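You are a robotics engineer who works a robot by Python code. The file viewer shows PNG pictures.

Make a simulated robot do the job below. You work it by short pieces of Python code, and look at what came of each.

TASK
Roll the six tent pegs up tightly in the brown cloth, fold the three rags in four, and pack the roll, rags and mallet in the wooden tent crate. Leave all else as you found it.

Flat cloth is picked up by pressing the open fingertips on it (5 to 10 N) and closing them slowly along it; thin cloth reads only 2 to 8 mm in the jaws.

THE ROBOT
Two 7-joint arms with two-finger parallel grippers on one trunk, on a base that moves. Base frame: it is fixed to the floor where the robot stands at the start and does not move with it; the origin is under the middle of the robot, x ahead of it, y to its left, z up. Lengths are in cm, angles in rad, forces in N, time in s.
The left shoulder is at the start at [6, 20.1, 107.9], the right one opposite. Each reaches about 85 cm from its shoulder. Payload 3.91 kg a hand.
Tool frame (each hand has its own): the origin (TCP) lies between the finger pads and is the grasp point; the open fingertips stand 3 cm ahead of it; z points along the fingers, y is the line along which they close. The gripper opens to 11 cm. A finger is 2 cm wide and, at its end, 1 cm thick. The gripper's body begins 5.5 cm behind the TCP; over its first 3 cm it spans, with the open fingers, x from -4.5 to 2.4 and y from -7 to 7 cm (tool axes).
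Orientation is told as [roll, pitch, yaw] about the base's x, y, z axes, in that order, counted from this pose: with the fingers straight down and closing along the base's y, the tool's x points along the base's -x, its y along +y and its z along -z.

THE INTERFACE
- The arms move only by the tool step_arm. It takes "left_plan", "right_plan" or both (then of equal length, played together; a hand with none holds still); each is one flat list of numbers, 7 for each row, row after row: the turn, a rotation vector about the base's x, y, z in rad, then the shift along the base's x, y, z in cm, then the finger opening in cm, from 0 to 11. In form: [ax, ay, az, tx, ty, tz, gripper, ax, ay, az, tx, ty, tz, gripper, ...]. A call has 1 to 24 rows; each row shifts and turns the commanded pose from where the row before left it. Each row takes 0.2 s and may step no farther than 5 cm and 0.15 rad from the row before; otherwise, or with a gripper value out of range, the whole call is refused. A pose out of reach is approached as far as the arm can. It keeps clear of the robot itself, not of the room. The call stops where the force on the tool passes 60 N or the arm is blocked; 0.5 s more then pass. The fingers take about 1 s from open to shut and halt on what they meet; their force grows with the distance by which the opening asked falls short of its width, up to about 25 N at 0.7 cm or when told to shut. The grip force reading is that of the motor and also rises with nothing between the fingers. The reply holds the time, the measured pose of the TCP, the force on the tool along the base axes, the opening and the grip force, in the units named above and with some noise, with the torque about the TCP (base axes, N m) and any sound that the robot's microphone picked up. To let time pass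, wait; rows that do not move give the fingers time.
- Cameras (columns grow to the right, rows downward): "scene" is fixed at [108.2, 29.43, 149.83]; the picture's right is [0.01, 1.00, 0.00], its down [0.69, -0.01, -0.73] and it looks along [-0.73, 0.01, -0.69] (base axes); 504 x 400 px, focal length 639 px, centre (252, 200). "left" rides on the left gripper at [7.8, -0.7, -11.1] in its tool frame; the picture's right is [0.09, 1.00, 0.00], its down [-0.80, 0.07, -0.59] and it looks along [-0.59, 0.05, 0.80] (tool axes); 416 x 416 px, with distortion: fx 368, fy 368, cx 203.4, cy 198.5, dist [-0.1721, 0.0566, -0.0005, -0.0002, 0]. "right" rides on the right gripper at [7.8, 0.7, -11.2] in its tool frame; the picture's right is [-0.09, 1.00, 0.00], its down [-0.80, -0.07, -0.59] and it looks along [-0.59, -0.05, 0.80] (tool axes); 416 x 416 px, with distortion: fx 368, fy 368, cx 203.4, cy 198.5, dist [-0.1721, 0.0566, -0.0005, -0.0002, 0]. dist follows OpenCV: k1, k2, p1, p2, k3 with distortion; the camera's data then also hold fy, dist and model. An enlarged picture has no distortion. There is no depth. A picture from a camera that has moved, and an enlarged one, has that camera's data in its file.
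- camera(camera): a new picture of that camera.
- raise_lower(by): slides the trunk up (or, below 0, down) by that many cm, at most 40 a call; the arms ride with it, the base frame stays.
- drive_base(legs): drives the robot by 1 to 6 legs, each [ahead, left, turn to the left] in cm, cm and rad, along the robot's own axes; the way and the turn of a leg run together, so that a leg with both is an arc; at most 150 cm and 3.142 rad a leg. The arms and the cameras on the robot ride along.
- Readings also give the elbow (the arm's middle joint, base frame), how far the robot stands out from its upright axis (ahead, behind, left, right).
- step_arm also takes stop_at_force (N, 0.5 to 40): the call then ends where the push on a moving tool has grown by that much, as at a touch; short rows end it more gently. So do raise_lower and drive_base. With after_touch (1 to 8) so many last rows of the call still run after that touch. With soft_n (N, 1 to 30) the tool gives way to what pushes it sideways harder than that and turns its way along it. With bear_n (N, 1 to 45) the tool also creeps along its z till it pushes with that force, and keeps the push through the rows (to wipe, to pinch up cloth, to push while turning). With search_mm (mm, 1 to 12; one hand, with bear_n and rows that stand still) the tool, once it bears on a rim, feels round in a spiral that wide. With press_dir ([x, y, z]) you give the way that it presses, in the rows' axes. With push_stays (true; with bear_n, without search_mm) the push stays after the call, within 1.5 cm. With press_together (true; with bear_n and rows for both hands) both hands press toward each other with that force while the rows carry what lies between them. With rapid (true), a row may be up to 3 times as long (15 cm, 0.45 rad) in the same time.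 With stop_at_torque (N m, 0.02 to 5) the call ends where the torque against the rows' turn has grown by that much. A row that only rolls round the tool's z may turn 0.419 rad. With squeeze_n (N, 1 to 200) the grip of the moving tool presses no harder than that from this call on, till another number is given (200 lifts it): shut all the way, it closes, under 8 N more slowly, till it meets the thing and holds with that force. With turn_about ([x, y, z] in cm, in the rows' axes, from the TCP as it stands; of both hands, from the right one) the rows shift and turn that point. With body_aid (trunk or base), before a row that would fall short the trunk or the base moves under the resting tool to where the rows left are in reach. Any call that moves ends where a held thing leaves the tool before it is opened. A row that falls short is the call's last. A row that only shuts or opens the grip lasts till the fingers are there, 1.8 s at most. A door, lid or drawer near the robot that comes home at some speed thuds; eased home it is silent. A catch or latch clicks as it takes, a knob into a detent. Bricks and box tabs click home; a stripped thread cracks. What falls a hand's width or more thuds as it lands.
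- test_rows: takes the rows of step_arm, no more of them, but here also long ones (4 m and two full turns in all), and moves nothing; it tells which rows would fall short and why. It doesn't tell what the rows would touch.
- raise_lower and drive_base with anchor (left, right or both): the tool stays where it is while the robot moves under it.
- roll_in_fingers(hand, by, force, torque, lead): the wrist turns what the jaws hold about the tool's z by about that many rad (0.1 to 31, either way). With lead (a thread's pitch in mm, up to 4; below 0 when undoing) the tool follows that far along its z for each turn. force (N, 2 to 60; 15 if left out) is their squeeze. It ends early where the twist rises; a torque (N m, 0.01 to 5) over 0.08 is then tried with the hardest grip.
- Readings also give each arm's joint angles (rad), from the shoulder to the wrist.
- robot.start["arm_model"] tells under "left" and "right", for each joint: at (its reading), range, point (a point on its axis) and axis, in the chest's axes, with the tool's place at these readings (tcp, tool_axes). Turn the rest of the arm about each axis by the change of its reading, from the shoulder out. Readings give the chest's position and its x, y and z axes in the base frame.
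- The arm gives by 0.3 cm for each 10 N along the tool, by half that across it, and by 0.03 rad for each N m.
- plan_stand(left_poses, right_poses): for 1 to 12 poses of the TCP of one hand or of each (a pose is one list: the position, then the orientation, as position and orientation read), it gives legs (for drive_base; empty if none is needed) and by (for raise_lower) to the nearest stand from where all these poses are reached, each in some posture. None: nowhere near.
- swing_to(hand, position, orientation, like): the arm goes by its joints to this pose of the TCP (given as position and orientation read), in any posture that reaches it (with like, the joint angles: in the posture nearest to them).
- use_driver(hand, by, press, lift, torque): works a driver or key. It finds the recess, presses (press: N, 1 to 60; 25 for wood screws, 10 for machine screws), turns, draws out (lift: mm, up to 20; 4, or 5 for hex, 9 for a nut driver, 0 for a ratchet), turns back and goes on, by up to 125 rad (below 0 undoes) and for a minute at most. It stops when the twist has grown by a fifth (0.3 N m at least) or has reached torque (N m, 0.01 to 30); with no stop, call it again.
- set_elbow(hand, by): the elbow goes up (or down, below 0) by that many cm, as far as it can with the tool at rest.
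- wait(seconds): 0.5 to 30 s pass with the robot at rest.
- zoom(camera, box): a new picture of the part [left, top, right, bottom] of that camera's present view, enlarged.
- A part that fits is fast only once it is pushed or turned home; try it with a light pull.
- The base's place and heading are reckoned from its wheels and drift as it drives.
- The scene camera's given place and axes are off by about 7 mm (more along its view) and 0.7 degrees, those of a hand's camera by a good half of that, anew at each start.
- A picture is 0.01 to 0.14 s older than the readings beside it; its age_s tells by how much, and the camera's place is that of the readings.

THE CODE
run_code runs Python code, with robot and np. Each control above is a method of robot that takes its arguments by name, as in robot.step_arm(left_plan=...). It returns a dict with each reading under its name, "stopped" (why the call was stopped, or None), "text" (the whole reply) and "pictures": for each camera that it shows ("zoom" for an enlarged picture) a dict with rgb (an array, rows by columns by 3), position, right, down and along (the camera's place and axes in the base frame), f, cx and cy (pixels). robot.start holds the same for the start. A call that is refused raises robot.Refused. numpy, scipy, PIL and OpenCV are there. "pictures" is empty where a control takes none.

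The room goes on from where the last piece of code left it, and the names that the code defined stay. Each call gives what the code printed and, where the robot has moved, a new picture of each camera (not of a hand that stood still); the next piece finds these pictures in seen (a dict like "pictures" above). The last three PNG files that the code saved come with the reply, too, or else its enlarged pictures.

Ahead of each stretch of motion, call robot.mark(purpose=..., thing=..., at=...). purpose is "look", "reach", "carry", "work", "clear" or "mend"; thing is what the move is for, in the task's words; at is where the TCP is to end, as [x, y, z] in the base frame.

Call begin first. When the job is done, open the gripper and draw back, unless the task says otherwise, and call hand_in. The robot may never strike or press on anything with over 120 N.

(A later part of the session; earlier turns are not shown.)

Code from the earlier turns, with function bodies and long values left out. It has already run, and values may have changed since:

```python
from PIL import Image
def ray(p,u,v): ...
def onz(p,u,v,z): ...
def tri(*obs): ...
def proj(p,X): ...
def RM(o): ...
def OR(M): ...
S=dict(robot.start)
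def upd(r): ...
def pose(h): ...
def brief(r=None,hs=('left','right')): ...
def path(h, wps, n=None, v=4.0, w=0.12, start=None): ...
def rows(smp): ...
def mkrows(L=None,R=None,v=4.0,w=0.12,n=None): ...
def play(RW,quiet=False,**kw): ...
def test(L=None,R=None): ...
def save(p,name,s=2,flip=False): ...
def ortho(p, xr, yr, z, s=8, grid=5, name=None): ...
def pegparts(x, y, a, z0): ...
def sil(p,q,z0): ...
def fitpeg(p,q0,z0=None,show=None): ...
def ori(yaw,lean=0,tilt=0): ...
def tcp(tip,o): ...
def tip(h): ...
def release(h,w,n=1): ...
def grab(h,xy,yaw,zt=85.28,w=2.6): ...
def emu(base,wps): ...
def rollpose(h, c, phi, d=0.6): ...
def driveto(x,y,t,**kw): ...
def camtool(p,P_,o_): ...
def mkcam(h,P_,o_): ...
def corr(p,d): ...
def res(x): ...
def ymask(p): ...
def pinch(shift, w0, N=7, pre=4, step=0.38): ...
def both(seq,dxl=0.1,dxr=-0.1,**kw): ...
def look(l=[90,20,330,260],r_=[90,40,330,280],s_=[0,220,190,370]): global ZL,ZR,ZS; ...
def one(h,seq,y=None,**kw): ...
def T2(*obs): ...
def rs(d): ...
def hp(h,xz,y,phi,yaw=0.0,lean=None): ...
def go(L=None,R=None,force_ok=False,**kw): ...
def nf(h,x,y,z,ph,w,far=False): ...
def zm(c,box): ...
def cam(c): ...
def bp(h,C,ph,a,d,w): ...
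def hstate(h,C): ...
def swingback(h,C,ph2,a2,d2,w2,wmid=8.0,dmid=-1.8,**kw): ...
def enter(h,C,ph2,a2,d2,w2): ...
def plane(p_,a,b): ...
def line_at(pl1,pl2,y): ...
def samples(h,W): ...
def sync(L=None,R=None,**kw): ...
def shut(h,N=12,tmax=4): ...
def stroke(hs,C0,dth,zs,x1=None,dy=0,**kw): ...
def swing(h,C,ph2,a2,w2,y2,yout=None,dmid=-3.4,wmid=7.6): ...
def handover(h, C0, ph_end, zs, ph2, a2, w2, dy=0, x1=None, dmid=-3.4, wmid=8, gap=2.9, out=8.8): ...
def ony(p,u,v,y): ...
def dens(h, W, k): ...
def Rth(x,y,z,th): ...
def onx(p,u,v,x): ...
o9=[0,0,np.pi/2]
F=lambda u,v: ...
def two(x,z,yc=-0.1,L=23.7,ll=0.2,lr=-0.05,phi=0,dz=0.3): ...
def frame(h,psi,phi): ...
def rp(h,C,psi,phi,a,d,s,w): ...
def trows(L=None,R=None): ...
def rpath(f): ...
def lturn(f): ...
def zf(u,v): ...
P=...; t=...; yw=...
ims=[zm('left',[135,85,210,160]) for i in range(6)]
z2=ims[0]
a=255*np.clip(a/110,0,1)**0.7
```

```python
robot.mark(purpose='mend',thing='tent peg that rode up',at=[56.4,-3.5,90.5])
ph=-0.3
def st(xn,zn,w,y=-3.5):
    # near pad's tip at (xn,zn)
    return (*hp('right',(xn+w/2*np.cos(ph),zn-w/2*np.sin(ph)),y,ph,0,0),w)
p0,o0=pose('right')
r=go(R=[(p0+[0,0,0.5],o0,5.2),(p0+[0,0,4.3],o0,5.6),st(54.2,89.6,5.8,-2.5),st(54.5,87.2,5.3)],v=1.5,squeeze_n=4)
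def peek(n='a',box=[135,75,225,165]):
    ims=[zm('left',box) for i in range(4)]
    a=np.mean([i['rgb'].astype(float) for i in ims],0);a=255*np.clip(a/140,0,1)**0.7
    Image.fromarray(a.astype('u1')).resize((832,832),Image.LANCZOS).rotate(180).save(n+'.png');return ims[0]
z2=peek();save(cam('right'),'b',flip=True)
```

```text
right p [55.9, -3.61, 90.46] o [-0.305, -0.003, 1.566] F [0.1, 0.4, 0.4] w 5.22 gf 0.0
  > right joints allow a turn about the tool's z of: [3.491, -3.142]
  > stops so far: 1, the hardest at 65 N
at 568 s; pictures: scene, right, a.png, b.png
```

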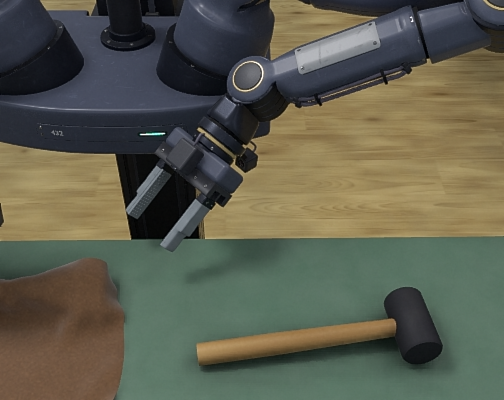

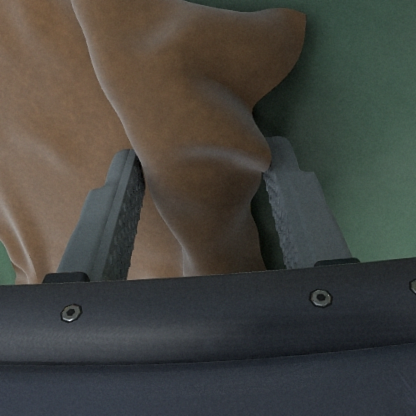

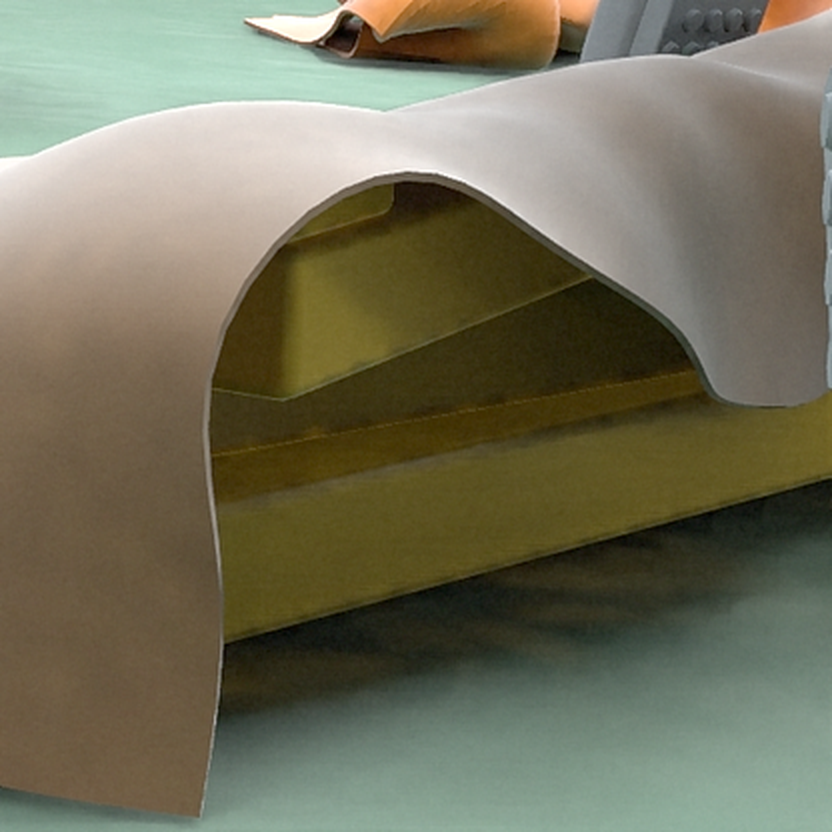

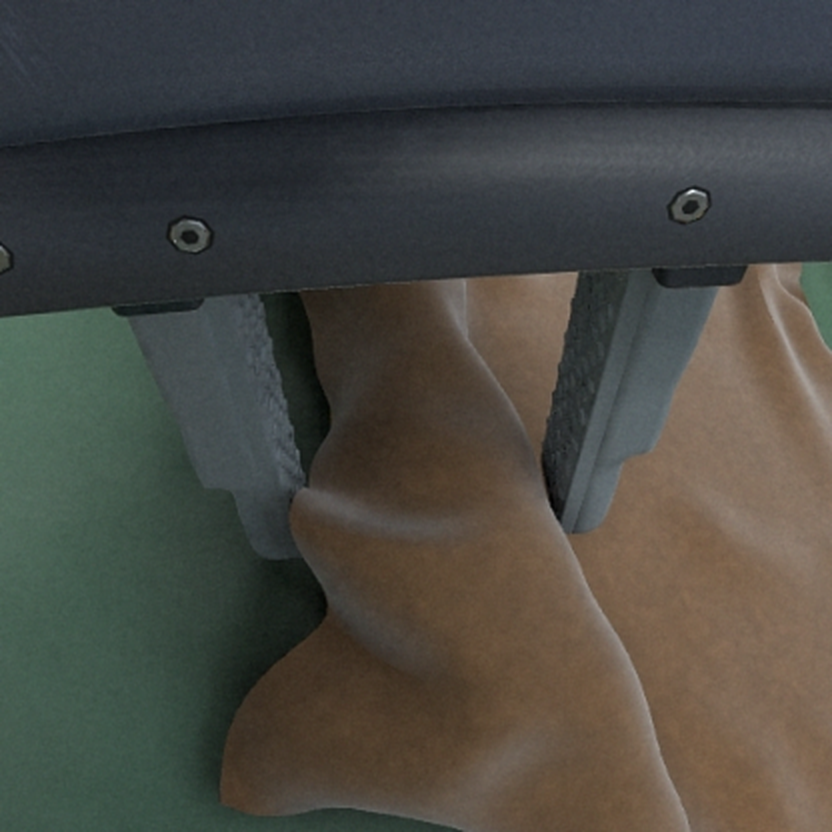

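```python
W=[st(54.4,86.95,4.6),st(54.45,87.05,4.0),st(54.5,87.1,3.4)]
r=play({'right':dens('right',W,2)},squeeze_n=4)
z2=peek();save(cam('right'),'b',flip=True)
```

```text
right p [55.21, -3.47, 90.45] o [-0.297, 0.003, 1.569] F [-0.1, 0.4, 0.3] w 3.77 gf 0.5
  > right joints allow a turn about the tool's z of: [3.491, -3.142]
  > stops so far: 1, the hardest at 65 N
at 571 s; pictures: scene, right, a.png, b.png
```

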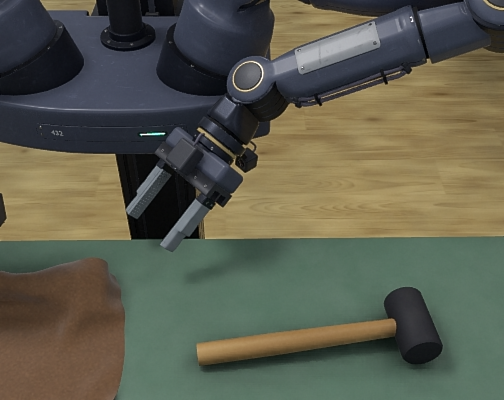

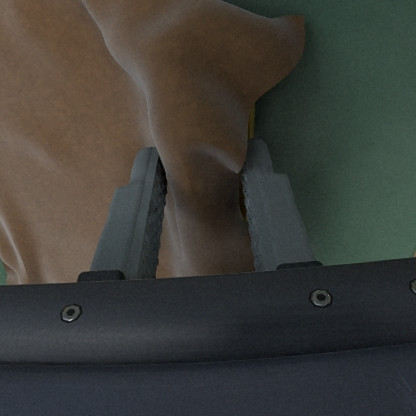

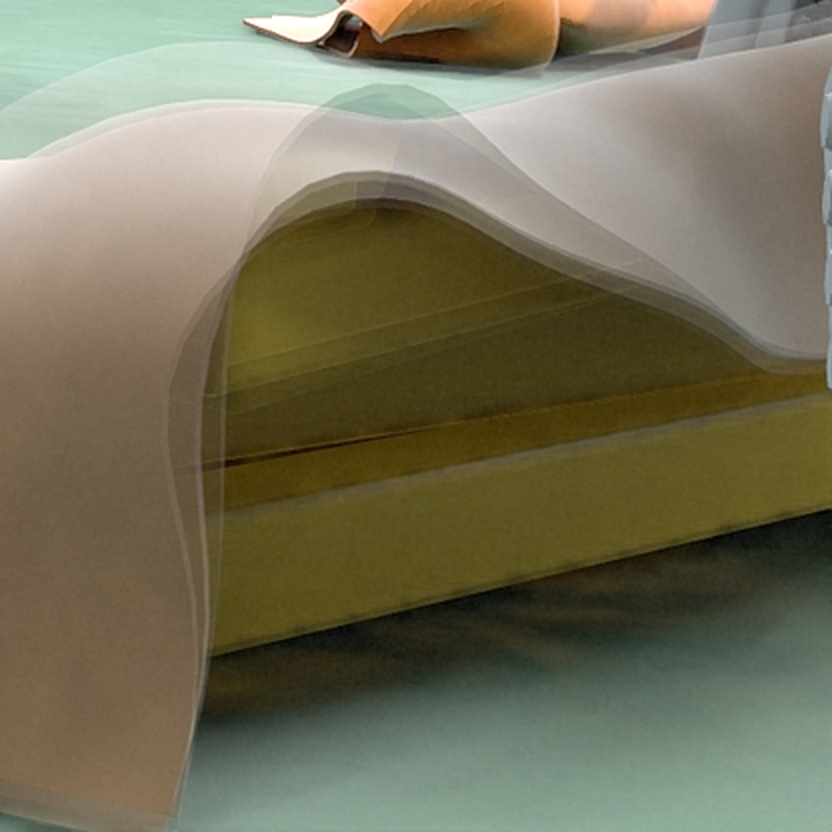

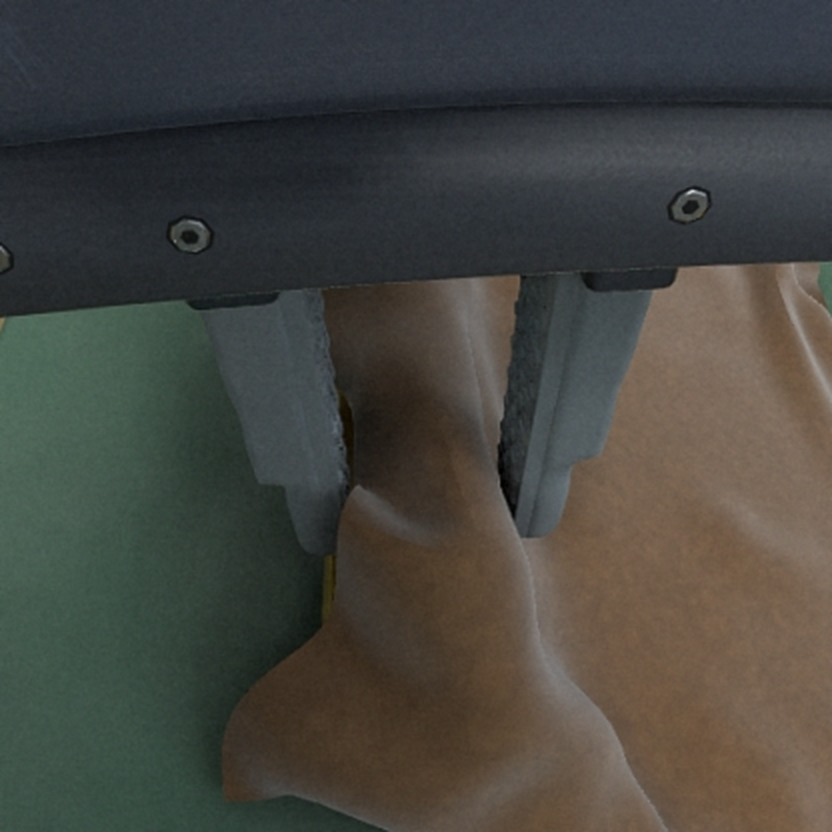

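```python
z2=peek();pr=cam('right');save(pr,'b',flip=True)
zs=zm('scene',[0,235,190,385]);save(zs,'c',s=2)
print(S['time'],S['right_gripper_width'])
```

```text
570.1 3.77
at 571 s; pictures: a.png, b.png, c.png
```

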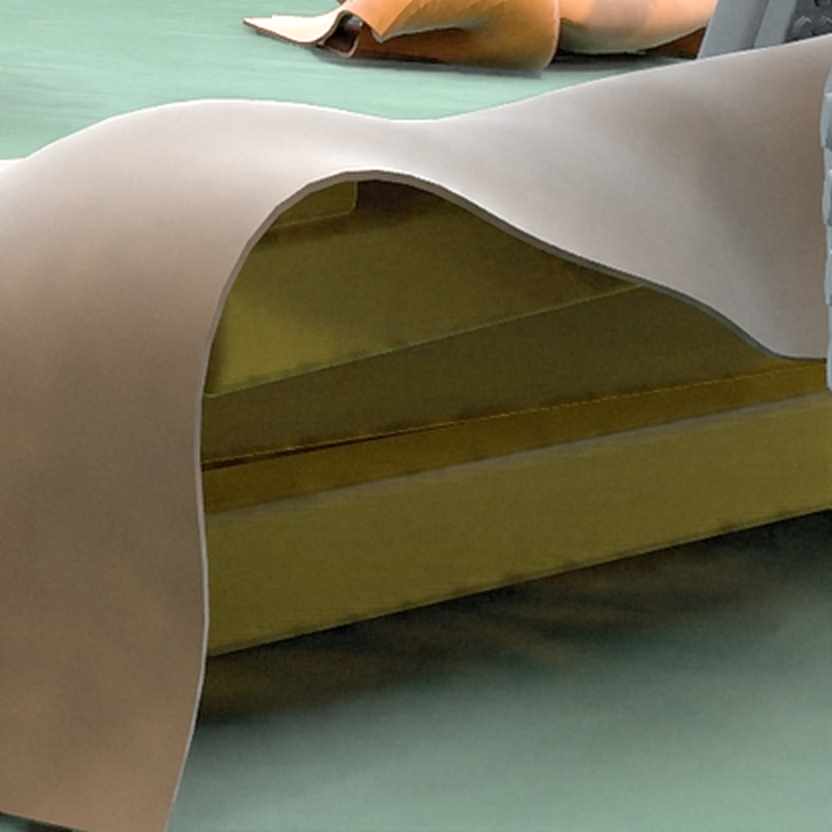

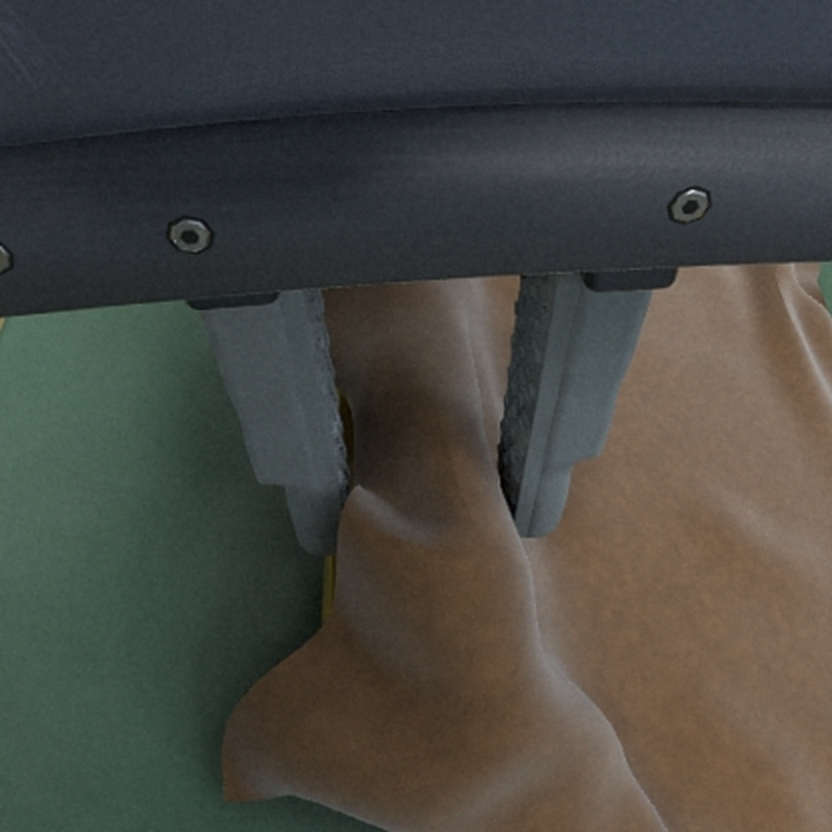

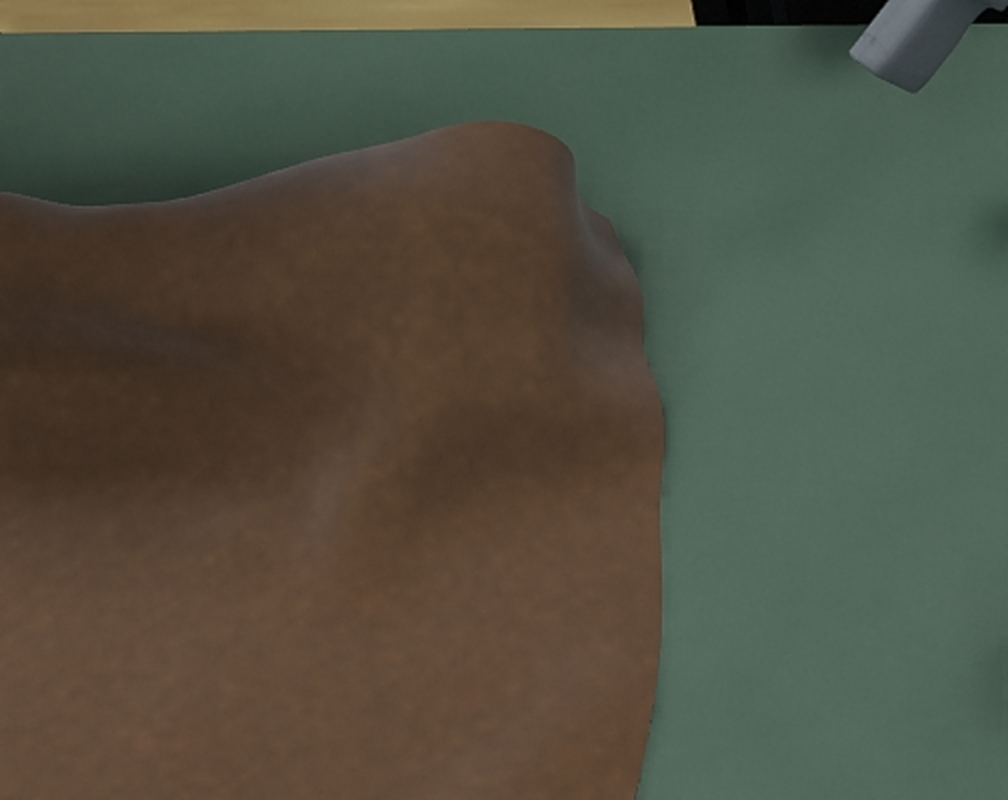

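```python
print('near bottom peg edge (right cam)',[onz(pr,*zf(*q),86.6).round(2) for q in [(323,620),(325,560),(338,395)]])
for x in (54.2,54.6,55.0):
    print(x,'top edge',[onx(z2,*zf(*q),x).round(2) for q in [(210,517),(828,392)]],'bottom',[onx(z2,*zf(*q),x).round(2) for q in [(210,655),(828,510)]])
for x in (55.7,56.0,56.3): print(x,'2nd row base',[onx(z2,*zf(*q),x).round(2) for q in [(210,457),(820,363)]])
for x in (53.5,54,54.5,55,55.5): print(x,'top peg',[onx(z2,*zf(*q),x).round(2) for q in [(210,397),(640,287),(355,210)]])
print(tip('right'))
```

```text
near bottom peg edge (right cam) [array([54.01, -5.64, 86.6 ]), array([54.08, -4.26, 86.6 ]), array([54.48,  0.43, 86.6 ])]
54.2 top edge [array([54.2 ,  9.92, 86.54]), array([54.2 ,  1.17, 86.7 ])] bottom [array([54.2 ,  9.79, 85.48]), array([54.2 ,  1.01, 85.56])]
54.6 top edge [array([54.6 ,  9.46, 86.4 ]), array([54.6 ,  0.5 , 86.57])] bottom [array([54.6 ,  9.33, 85.32]), array([54.6 ,  0.33, 85.4 ])]
55.0 top edge [array([55.  ,  9.  , 86.26]), array([55.  , -0.17, 86.43])] bottom [array([55.  ,  8.87, 85.15]), array([55.  , -0.34, 85.24])]
55.7 2nd row base [array([55.7 ,  8.26, 86.52]), array([55.7 , -1.14, 86.51])]
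56.0 2nd row base [array([56.  ,  7.92, 86.42]), array([56.  , -1.65, 86.41])]
56.3 2nd row base [array([56.3 ,  7.57, 86.32]), array([56.3 , -2.15, 86.32])]
53.5 top peg [array([53.5 , 10.82, 87.66]), array([53.5 ,  5.49, 88.1 ]), array([53.5 ,  9.34, 88.93])]
54 top peg [array([54.  , 10.25, 87.51]), array([54.  ,  4.75, 87.97]), array([54.  ,  8.73, 88.83])]
54.5 top peg [array([54.5 ,  9.68, 87.37]), array([54.5 ,  4.01, 87.83]), array([54.5 ,  8.11, 88.72])]
55 top peg [array([55.  ,  9.11, 87.22]), array([55.  ,  3.27, 87.7 ]), array([55.  ,  7.49, 88.61])]
55.5 top peg [array([55.5 ,  8.55, 87.07]), array([55.5 ,  2.53, 87.57]), array([55.5 ,  6.88, 88.51])]
[56.088 -3.48  87.581]
at 571 s; pictures: none, as the robot has not moved
```

```python
W=[st(54.4,87.2,3.0),st(54.4,87.3,2.5),st(54.35,87.35,2.1)]
r=play({'right':dens('right',W,3)},squeeze_n=4)
r=upd(robot.wait(seconds=0.8));brief(r,('right',))
z2=peek();pr=cam('right');save(pr,'b',flip=True)
zs=zm('scene',[0,235,190,385]);save(zs,'c',s=2)
```

```text
right p [54.49, -3.52, 90.59] o [-0.297, 0.0, 1.578] F [0.1, 0.1, 0.5] w 2.38 gf 3.0
  > right joints allow a turn about the tool's z of: [3.491, -4.363]
  > stops so far: 1, the hardest at 65 N
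right p [54.5, -3.52, 90.59] o [-0.297, 0.0, 1.578] F [0.0, 0.4, 0.4] w 2.38 gf 3.5
  > stops so far: 1, the hardest at 65 N
at 575 s; pictures: scene, right, a.png, b.png, c.png
```

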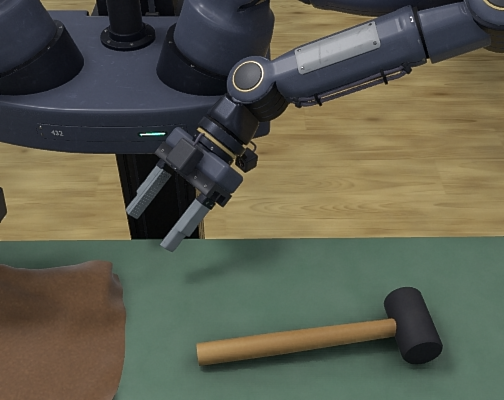

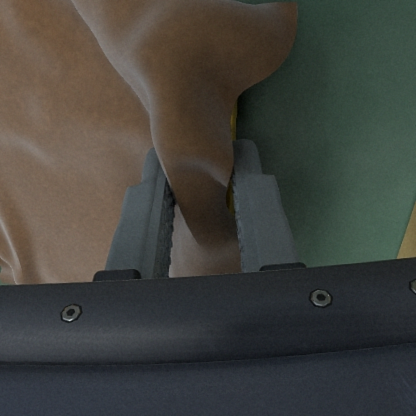

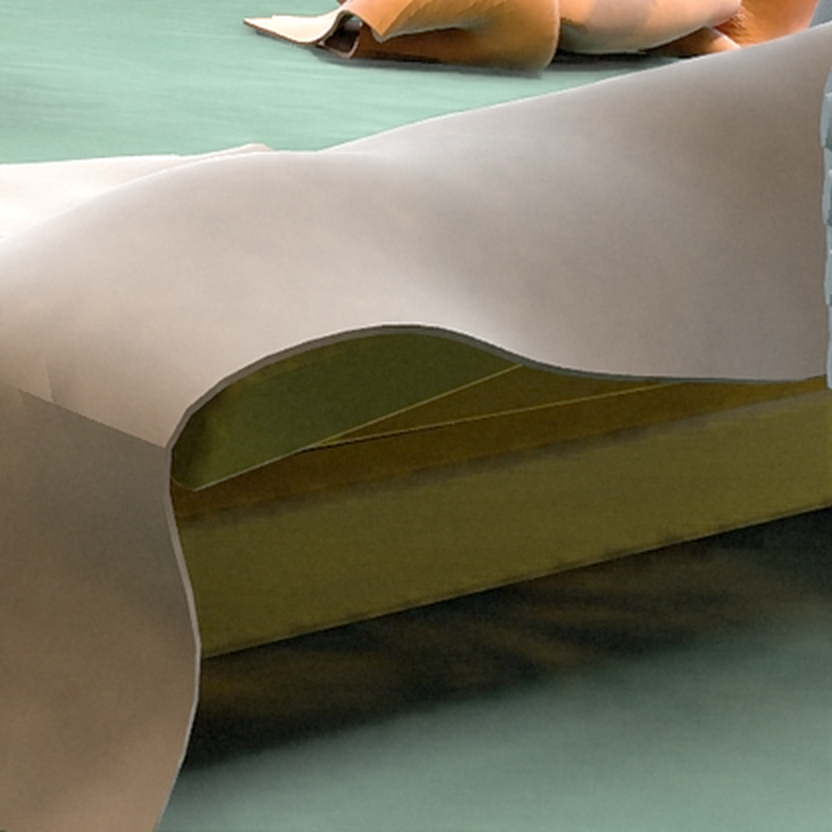

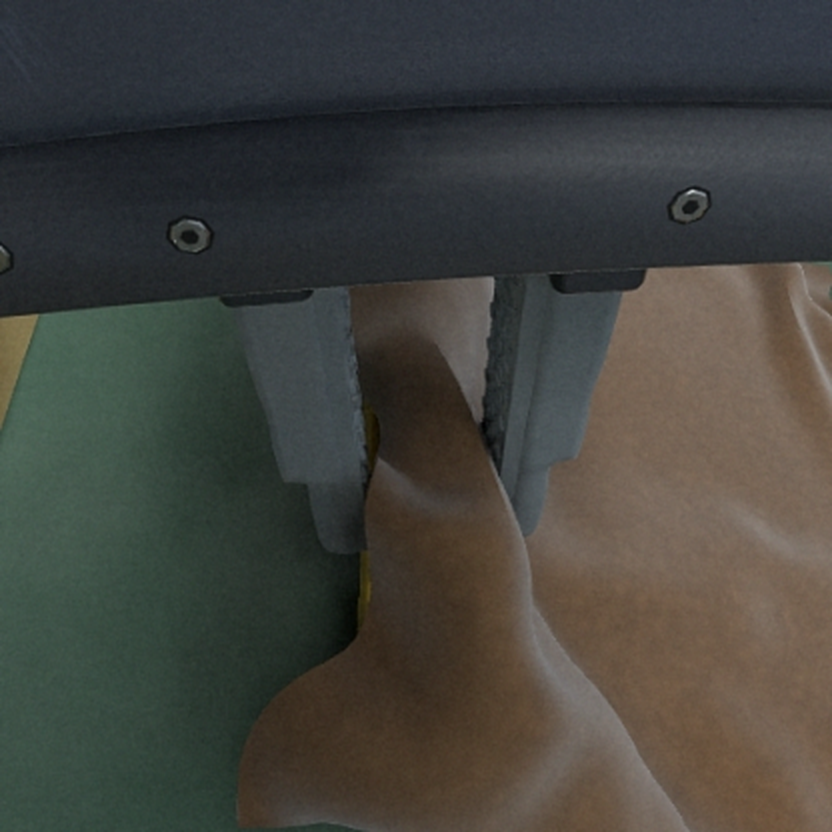

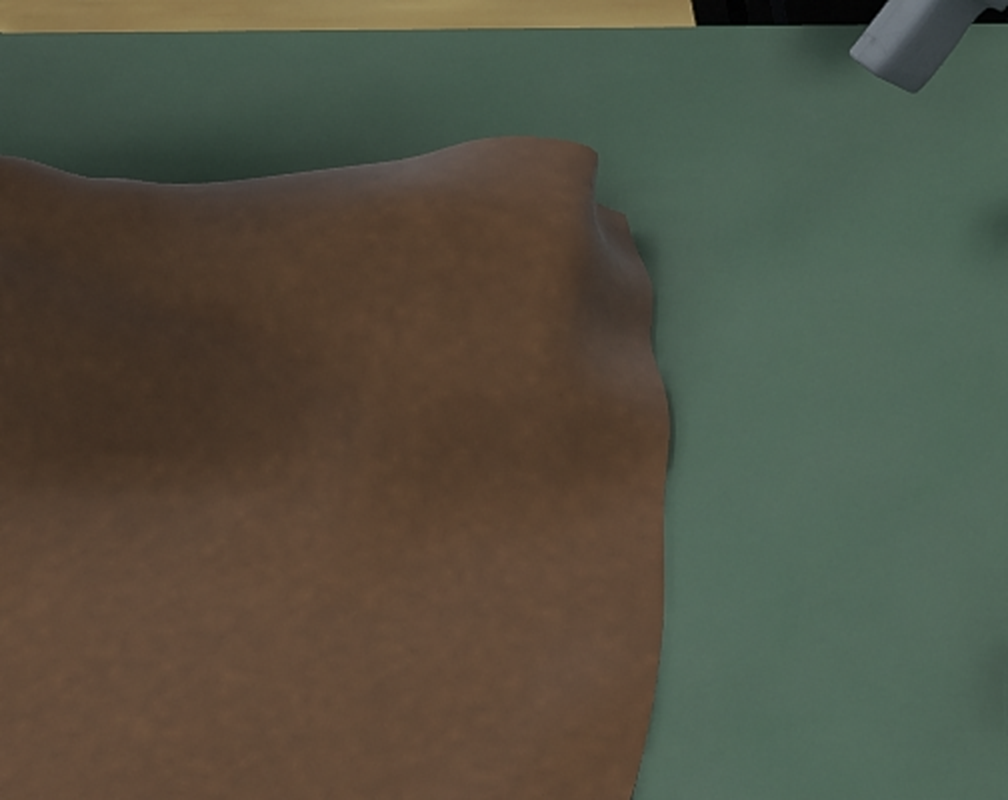

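```python
W=[st(54.45,87.3,2.7),st(54.45,87.25,3.2),st(54.4,87.25,3.8)]
r=play({'right':dens('right',W,2)},squeeze_n=9)
r=upd(robot.wait(seconds=0.5))
z2=peek();pr=cam('right');save(pr,'b',flip=True)
zs=zm('scene',[0,235,190,385]);save(zs,'c',s=2)
```

```text
right p [55.35, -3.45, 90.6] o [-0.3, 0.002, 1.564] F [0.2, 0.3, 0.0] w 3.77 gf 0.0
  > right joints allow a turn about the tool's z of: [3.491, -3.142]
  > stops so far: 1, the hardest at 65 N
at 577 s; pictures: scene, right, a.png, b.png, c.png
```

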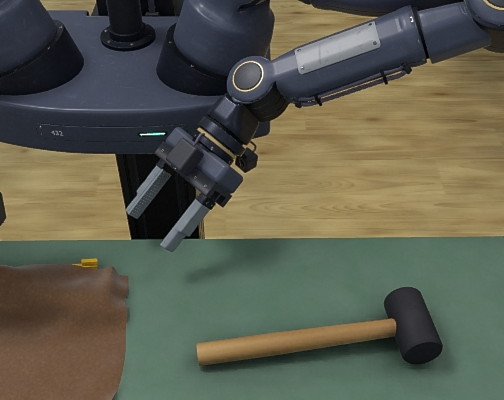

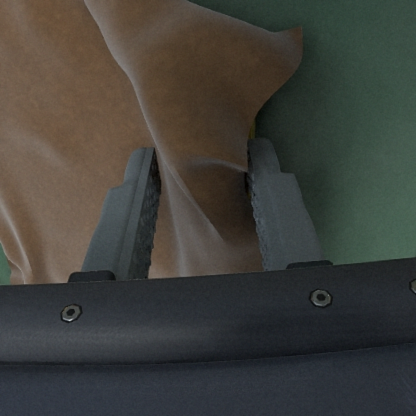

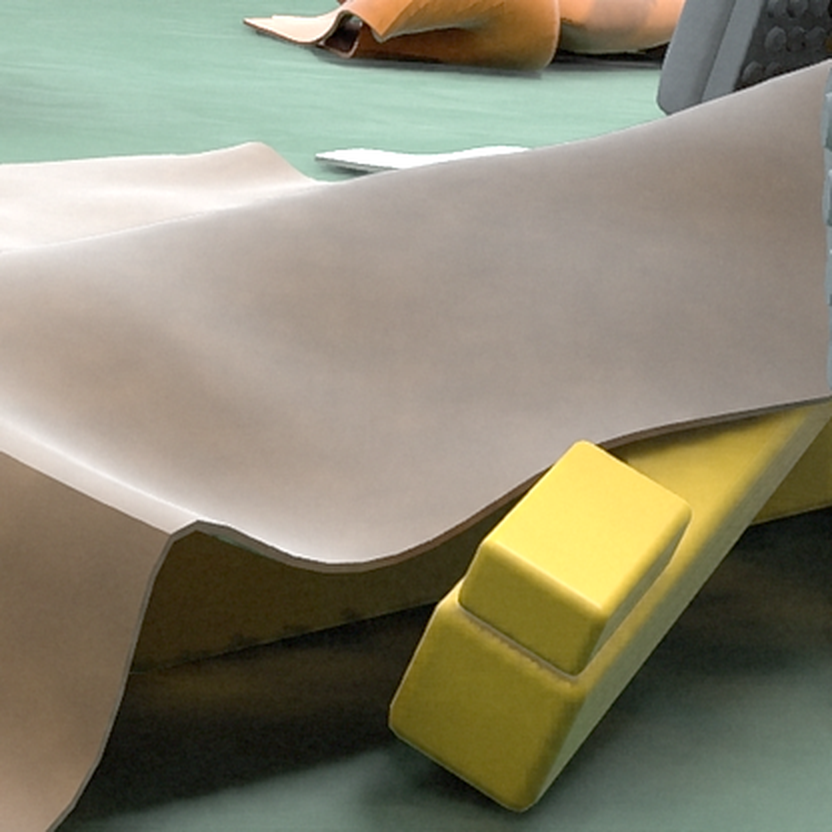

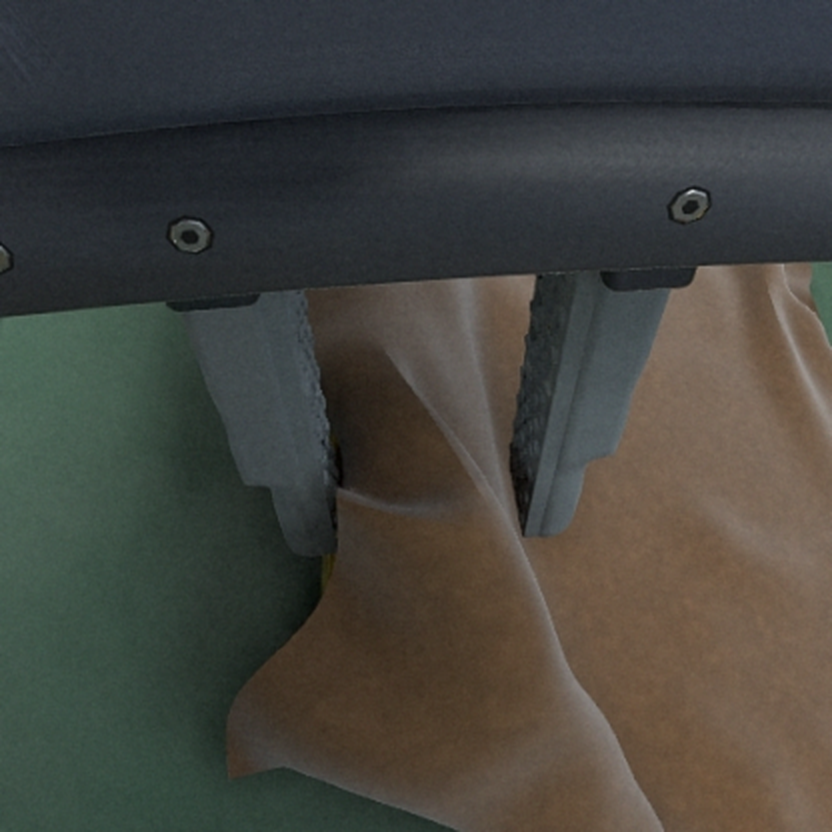

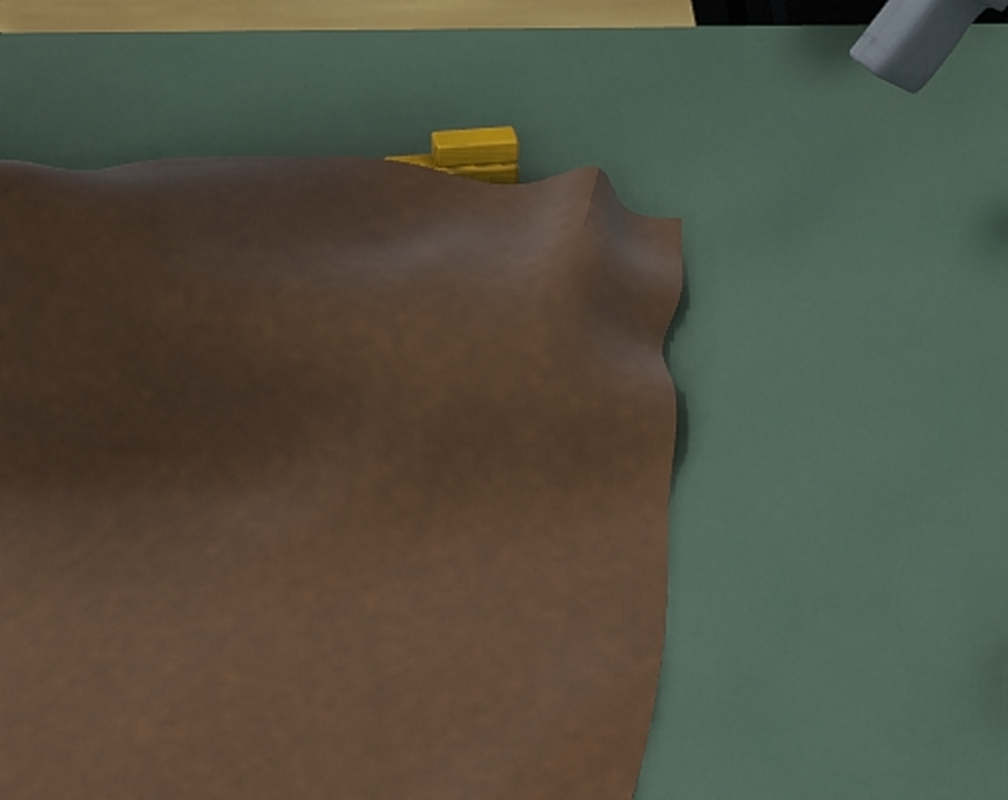

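```python
brief()
pl=cam('left');save(pl,'a',flip=True)
z2=peek('b')
zs=zm('scene',[0,235,190,385])
print('hook top corners')
for q,s in [((585,440),(432,132)),((478,545),(517,140)),((598,610),(513,127)),((688,510),(435,130))]:
    print(q,T2((z2,*F(*q)),(zs,*s)))
print('head bottom corner on table',onz(z2,*zf(520,808),85.05).round(2),onz(z2,*zf(392,735),85.4).round(2))
for x in (52,53,54,55): print(x,onx(z2,*zf(828,425),x).round(2))
pr=cam('right');ortho(pr,(48,70),(-14,10),88,s=30,grid=2,name='c')
```

```text
left p [47.46, 18.87, 91.77] o [-0.005, -0.951, -0.871] F [1.6, -0.5, -2.6] w 7.02 gf 0.2
right p [55.37, -3.44, 90.63] o [-0.3, 0.002, 1.564] F [0.1, -0.2, 0.3] w 3.77 gf 0.1
hook top corners
(585, 440) (array([51.696,  8.468, 87.596]), [0.2, 0.2])
(478, 545) (array([51.339, 10.344, 87.046]), [0.05, 0.05])
(598, 610) (array([50.558, 10.043, 86.718]), [0.01, 0.01])
(688, 510) (array([51.028,  8.258, 87.112]), [0.05, 0.05])
head bottom corner on table [51.43  9.55 85.05] [52.31  9.94 85.4 ]
52 [52.    4.85 87.18]
53 [53.    3.16 86.82]
54 [54.    1.48 86.46]
55 [55.  -0.2 86.1]
at 577 s; pictures: a.png, b.png, c.png
```

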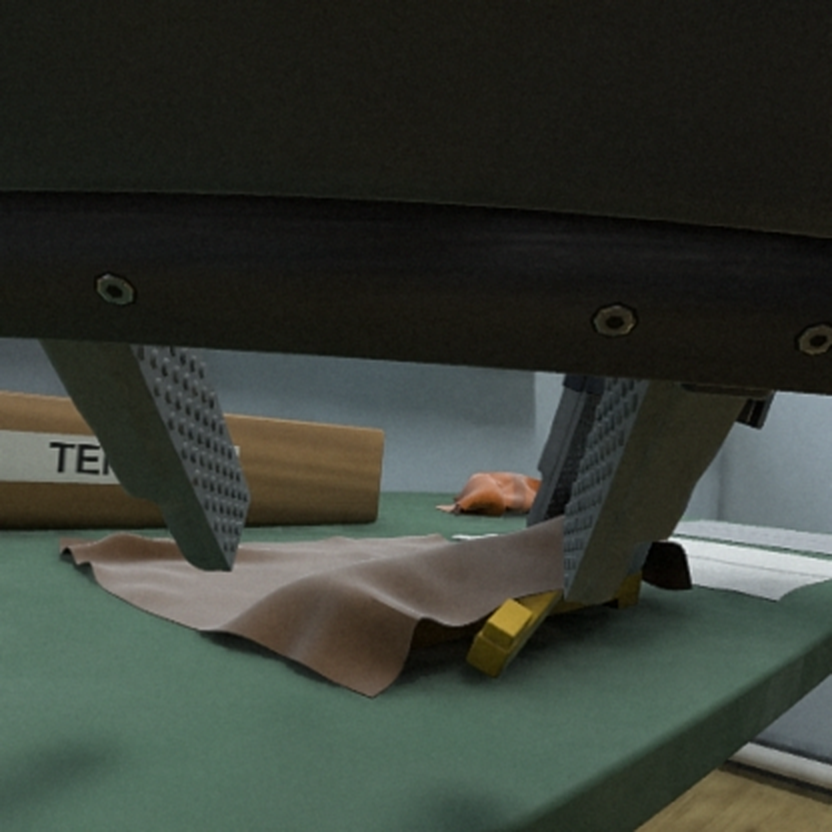

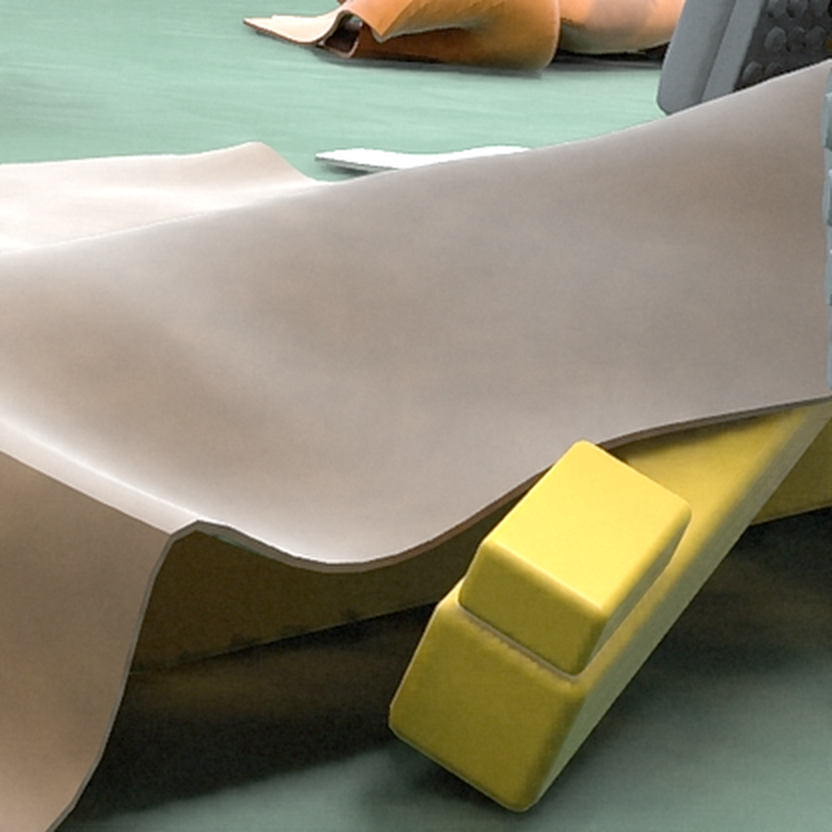

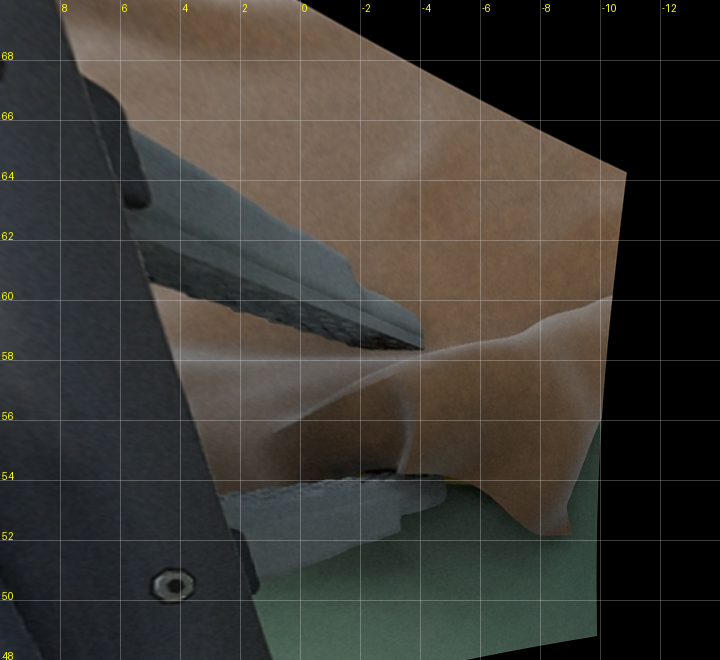

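```python
robot.mark(purpose='mend',thing='tent peg that rode up',at=[51.6,9.3,93])
p0,o0=pose('right')
WR=[(p0+[-0.6,0,1.5],o0,4.6),(p0+[-0.6,-0.5,5],o0,5.5),([55.3,-7,101],o9,7)]
WL=[(*hp('left',(49.5,92),15,0,0.5,0.65),4),(*hp('left',(51,92),11.5,0,0.3,0.3),2.8),(*hp('left',(51.55,89.6),9.5,0,0.25,0.2),2.7)]
t=test(WL,WR)
if 'every row is in reach' in t['text']:
    r=go(WL,WR,v=2.5,squeeze_n=200)
    pl=cam('left');pr=cam('right');save(pl,'a',flip=True);save(pr,'b',flip=True)
    zs=zm('scene',[0,235,190,385]);save(zs,'c',s=2)
```

```text
every row is in reach
left p [51.37, 9.96, 92.56] o [0.007, -0.197, -1.321] F [0.3, 0.1, -0.2] w 2.73 gf 0.1
right p [55.29, -7.1, 100.95] o [-0.002, -0.009, 1.573] F [0.0, 0.1, 0.2] w 6.99 gf 0.2
  > left joints allow a turn about the tool's z of: [3.316, -4.887]
  > right joints allow a turn about the tool's z of: [5.061, -2.443]
  > stops so far: 1, the hardest at 65 N
at 580 s; pictures: scene, right, left, a.png, b.png, c.png
```

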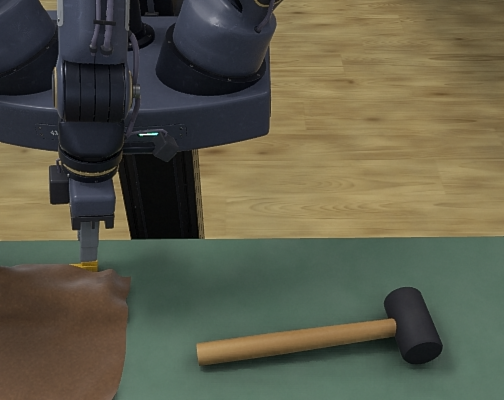

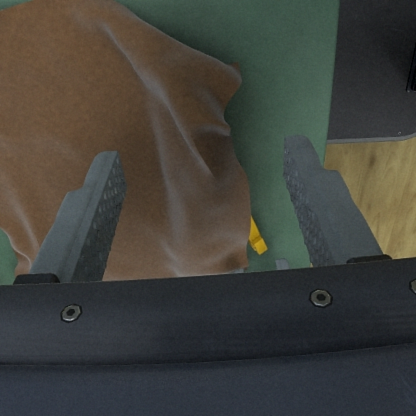

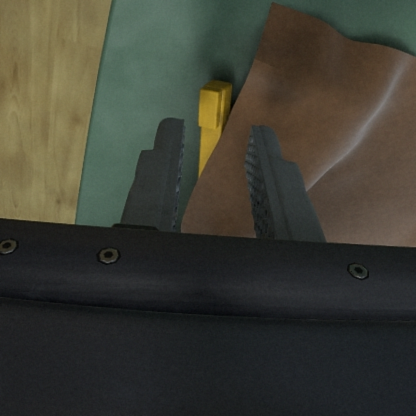

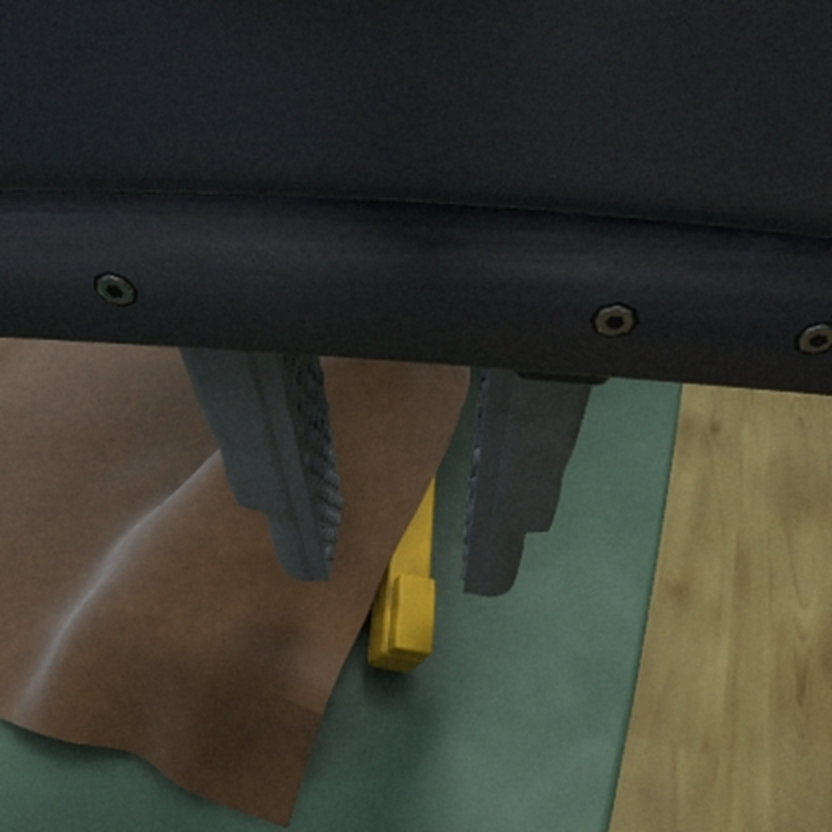

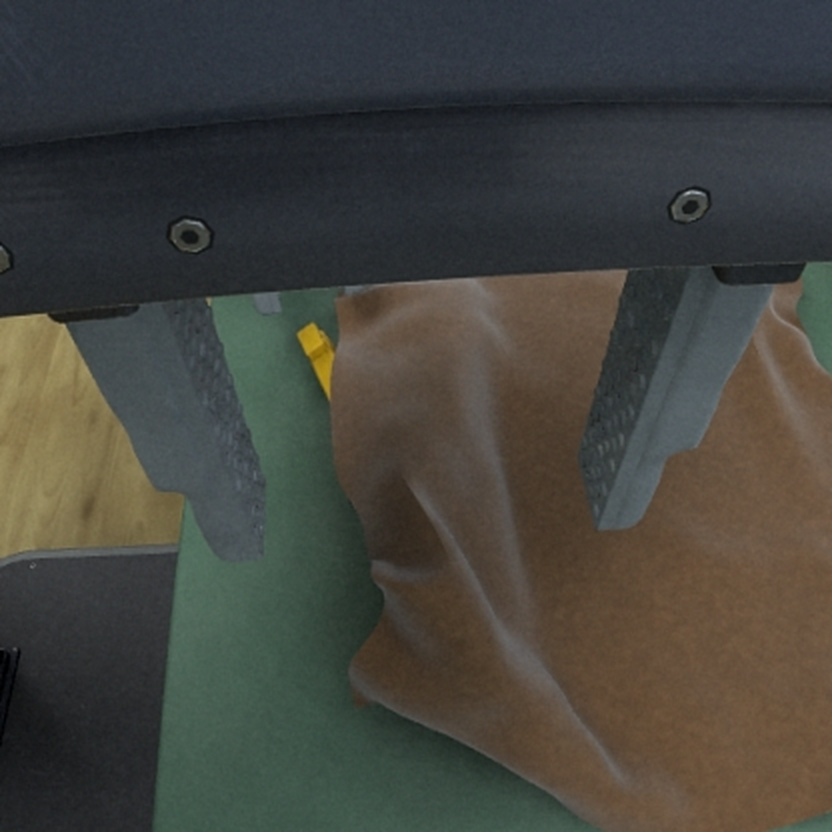

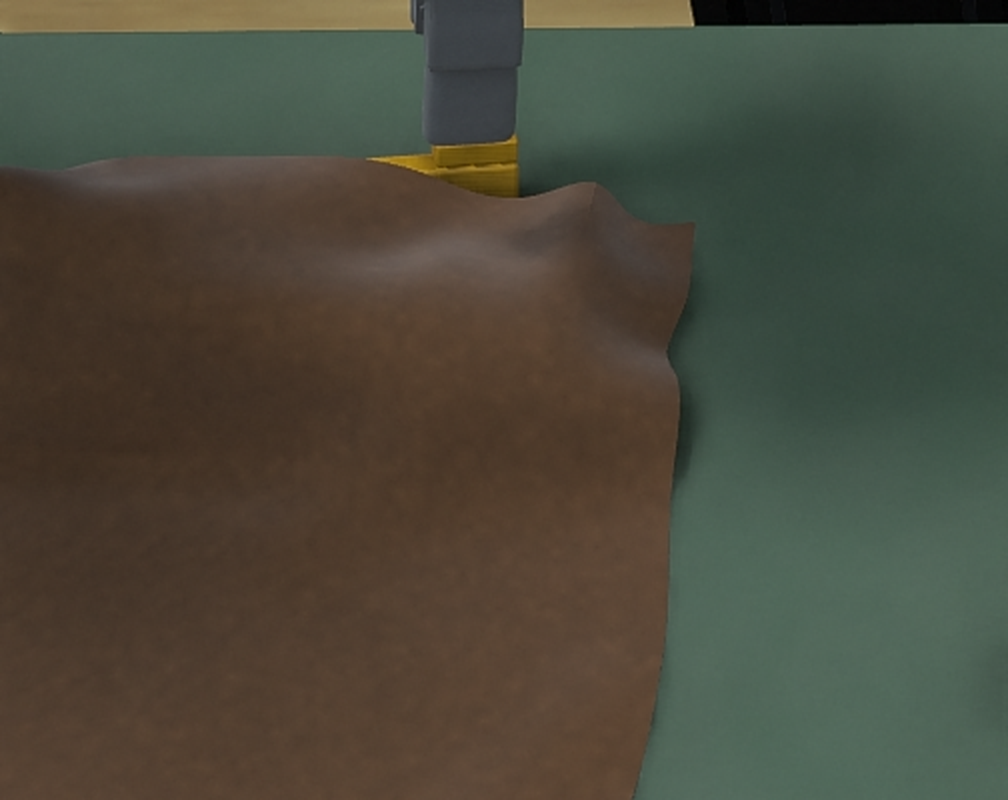

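```python
print([onz(pl,*zf(*q),z_).round(2) for q,z_ in [((369,662),85.4),((410,671),85.05),((432,652),86.15),((345,665),86.2),((370,610),86.3),((325,708),86.3)]])
P=hp('left',(51.5,85.65),9.75,0,0.25,0.2)
robot.mark(purpose='mend',thing='tent peg that rode up',at=[float(x) for x in P[0]])
r=go(L=[(*hp('left',(51.45,87.6),10.1,0,0.25,0.2),2.3),(*P,2.3)],v=0.9,stop_at_force=3)
pl=cam('left');save(pl,'a',flip=True)
```

```text
[array([52.16, 10.03, 85.4 ]), array([51.15,  9.73, 85.05]), array([50.61,  9.63, 86.15]), array([52.48, 10.74, 86.2 ]), array([52.48,  9.09, 86.3 ]), array([52.43, 12.01, 86.3 ])]
left p [51.27, 10.38, 88.56] o [-0.005, -0.202, -1.32] F [0.0, -0.1, -0.2] w 2.41 gf 0.1
  > left joints allow a turn about the tool's z of: [3.316, -5.061]
  > stops so far: 1, the hardest at 65 N
at 582 s; pictures: scene, left, a.png
```

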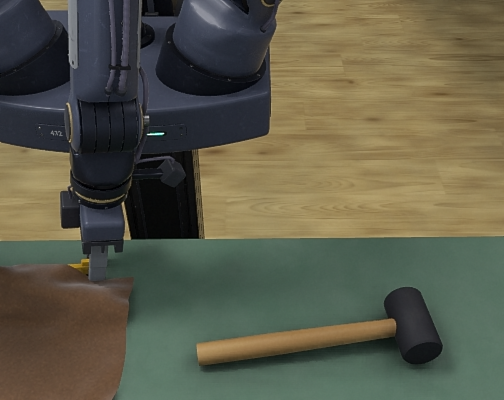

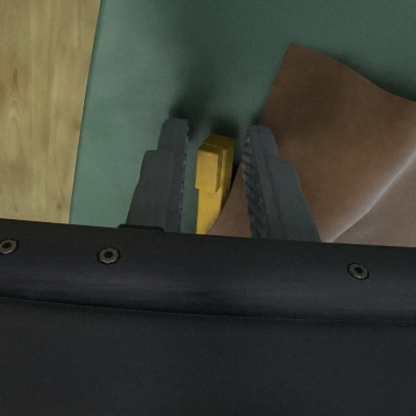

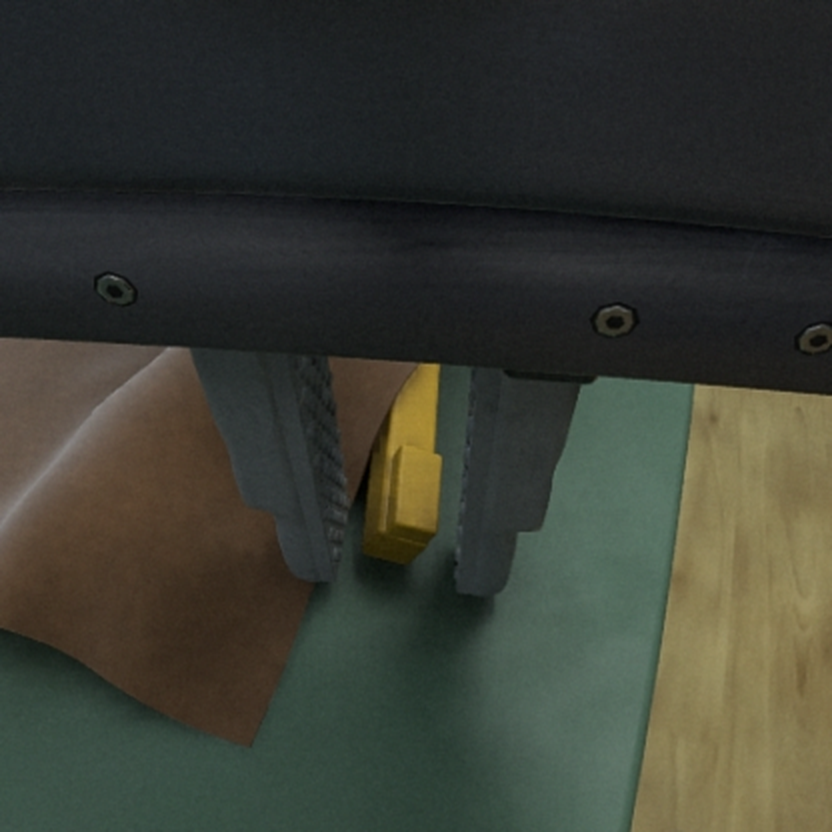

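```python
r=shut('left',14)
if 1.0<S['left_gripper_width']<1.45:
    W=[(*hp('left',(51.5,87.2),9.75,0,0.24,0.13),0),(*hp('left',(51.8,88.0),9.8,0,0.16,0.07),0),(*hp('left',(52.6,88.0),9.9,0,0.0,0.03),0)]
    r=play({'left':dens('left',W,3)},stop_at_force=5)
pl=cam('left');pr=cam('right');save(pl,'a',flip=True);save(pr,'b',flip=True)
zs=zm('scene',[0,235,190,385]);save(zs,'c',s=2)
```

```text
left p [51.34, 10.44, 88.62] o [-0.005, -0.202, -1.32] F [0.6, 0.0, 0.1] w 1.13 gf 11.4
  > left joints allow a turn about the tool's z of: [3.316, -5.061]
  > stops so far: 1, the hardest at 65 N
left p [52.61, 9.98, 90.98] o [0.002, -0.031, -1.569] F [0.6, -0.2, 0.5] w 1.13 gf 14.7
  > left joints allow a turn about the tool's z of: [2.967, -4.887]
  > stops so far: 1, the hardest at 65 N
at 586 s; pictures: scene, left, a.png, b.png, c.png
```

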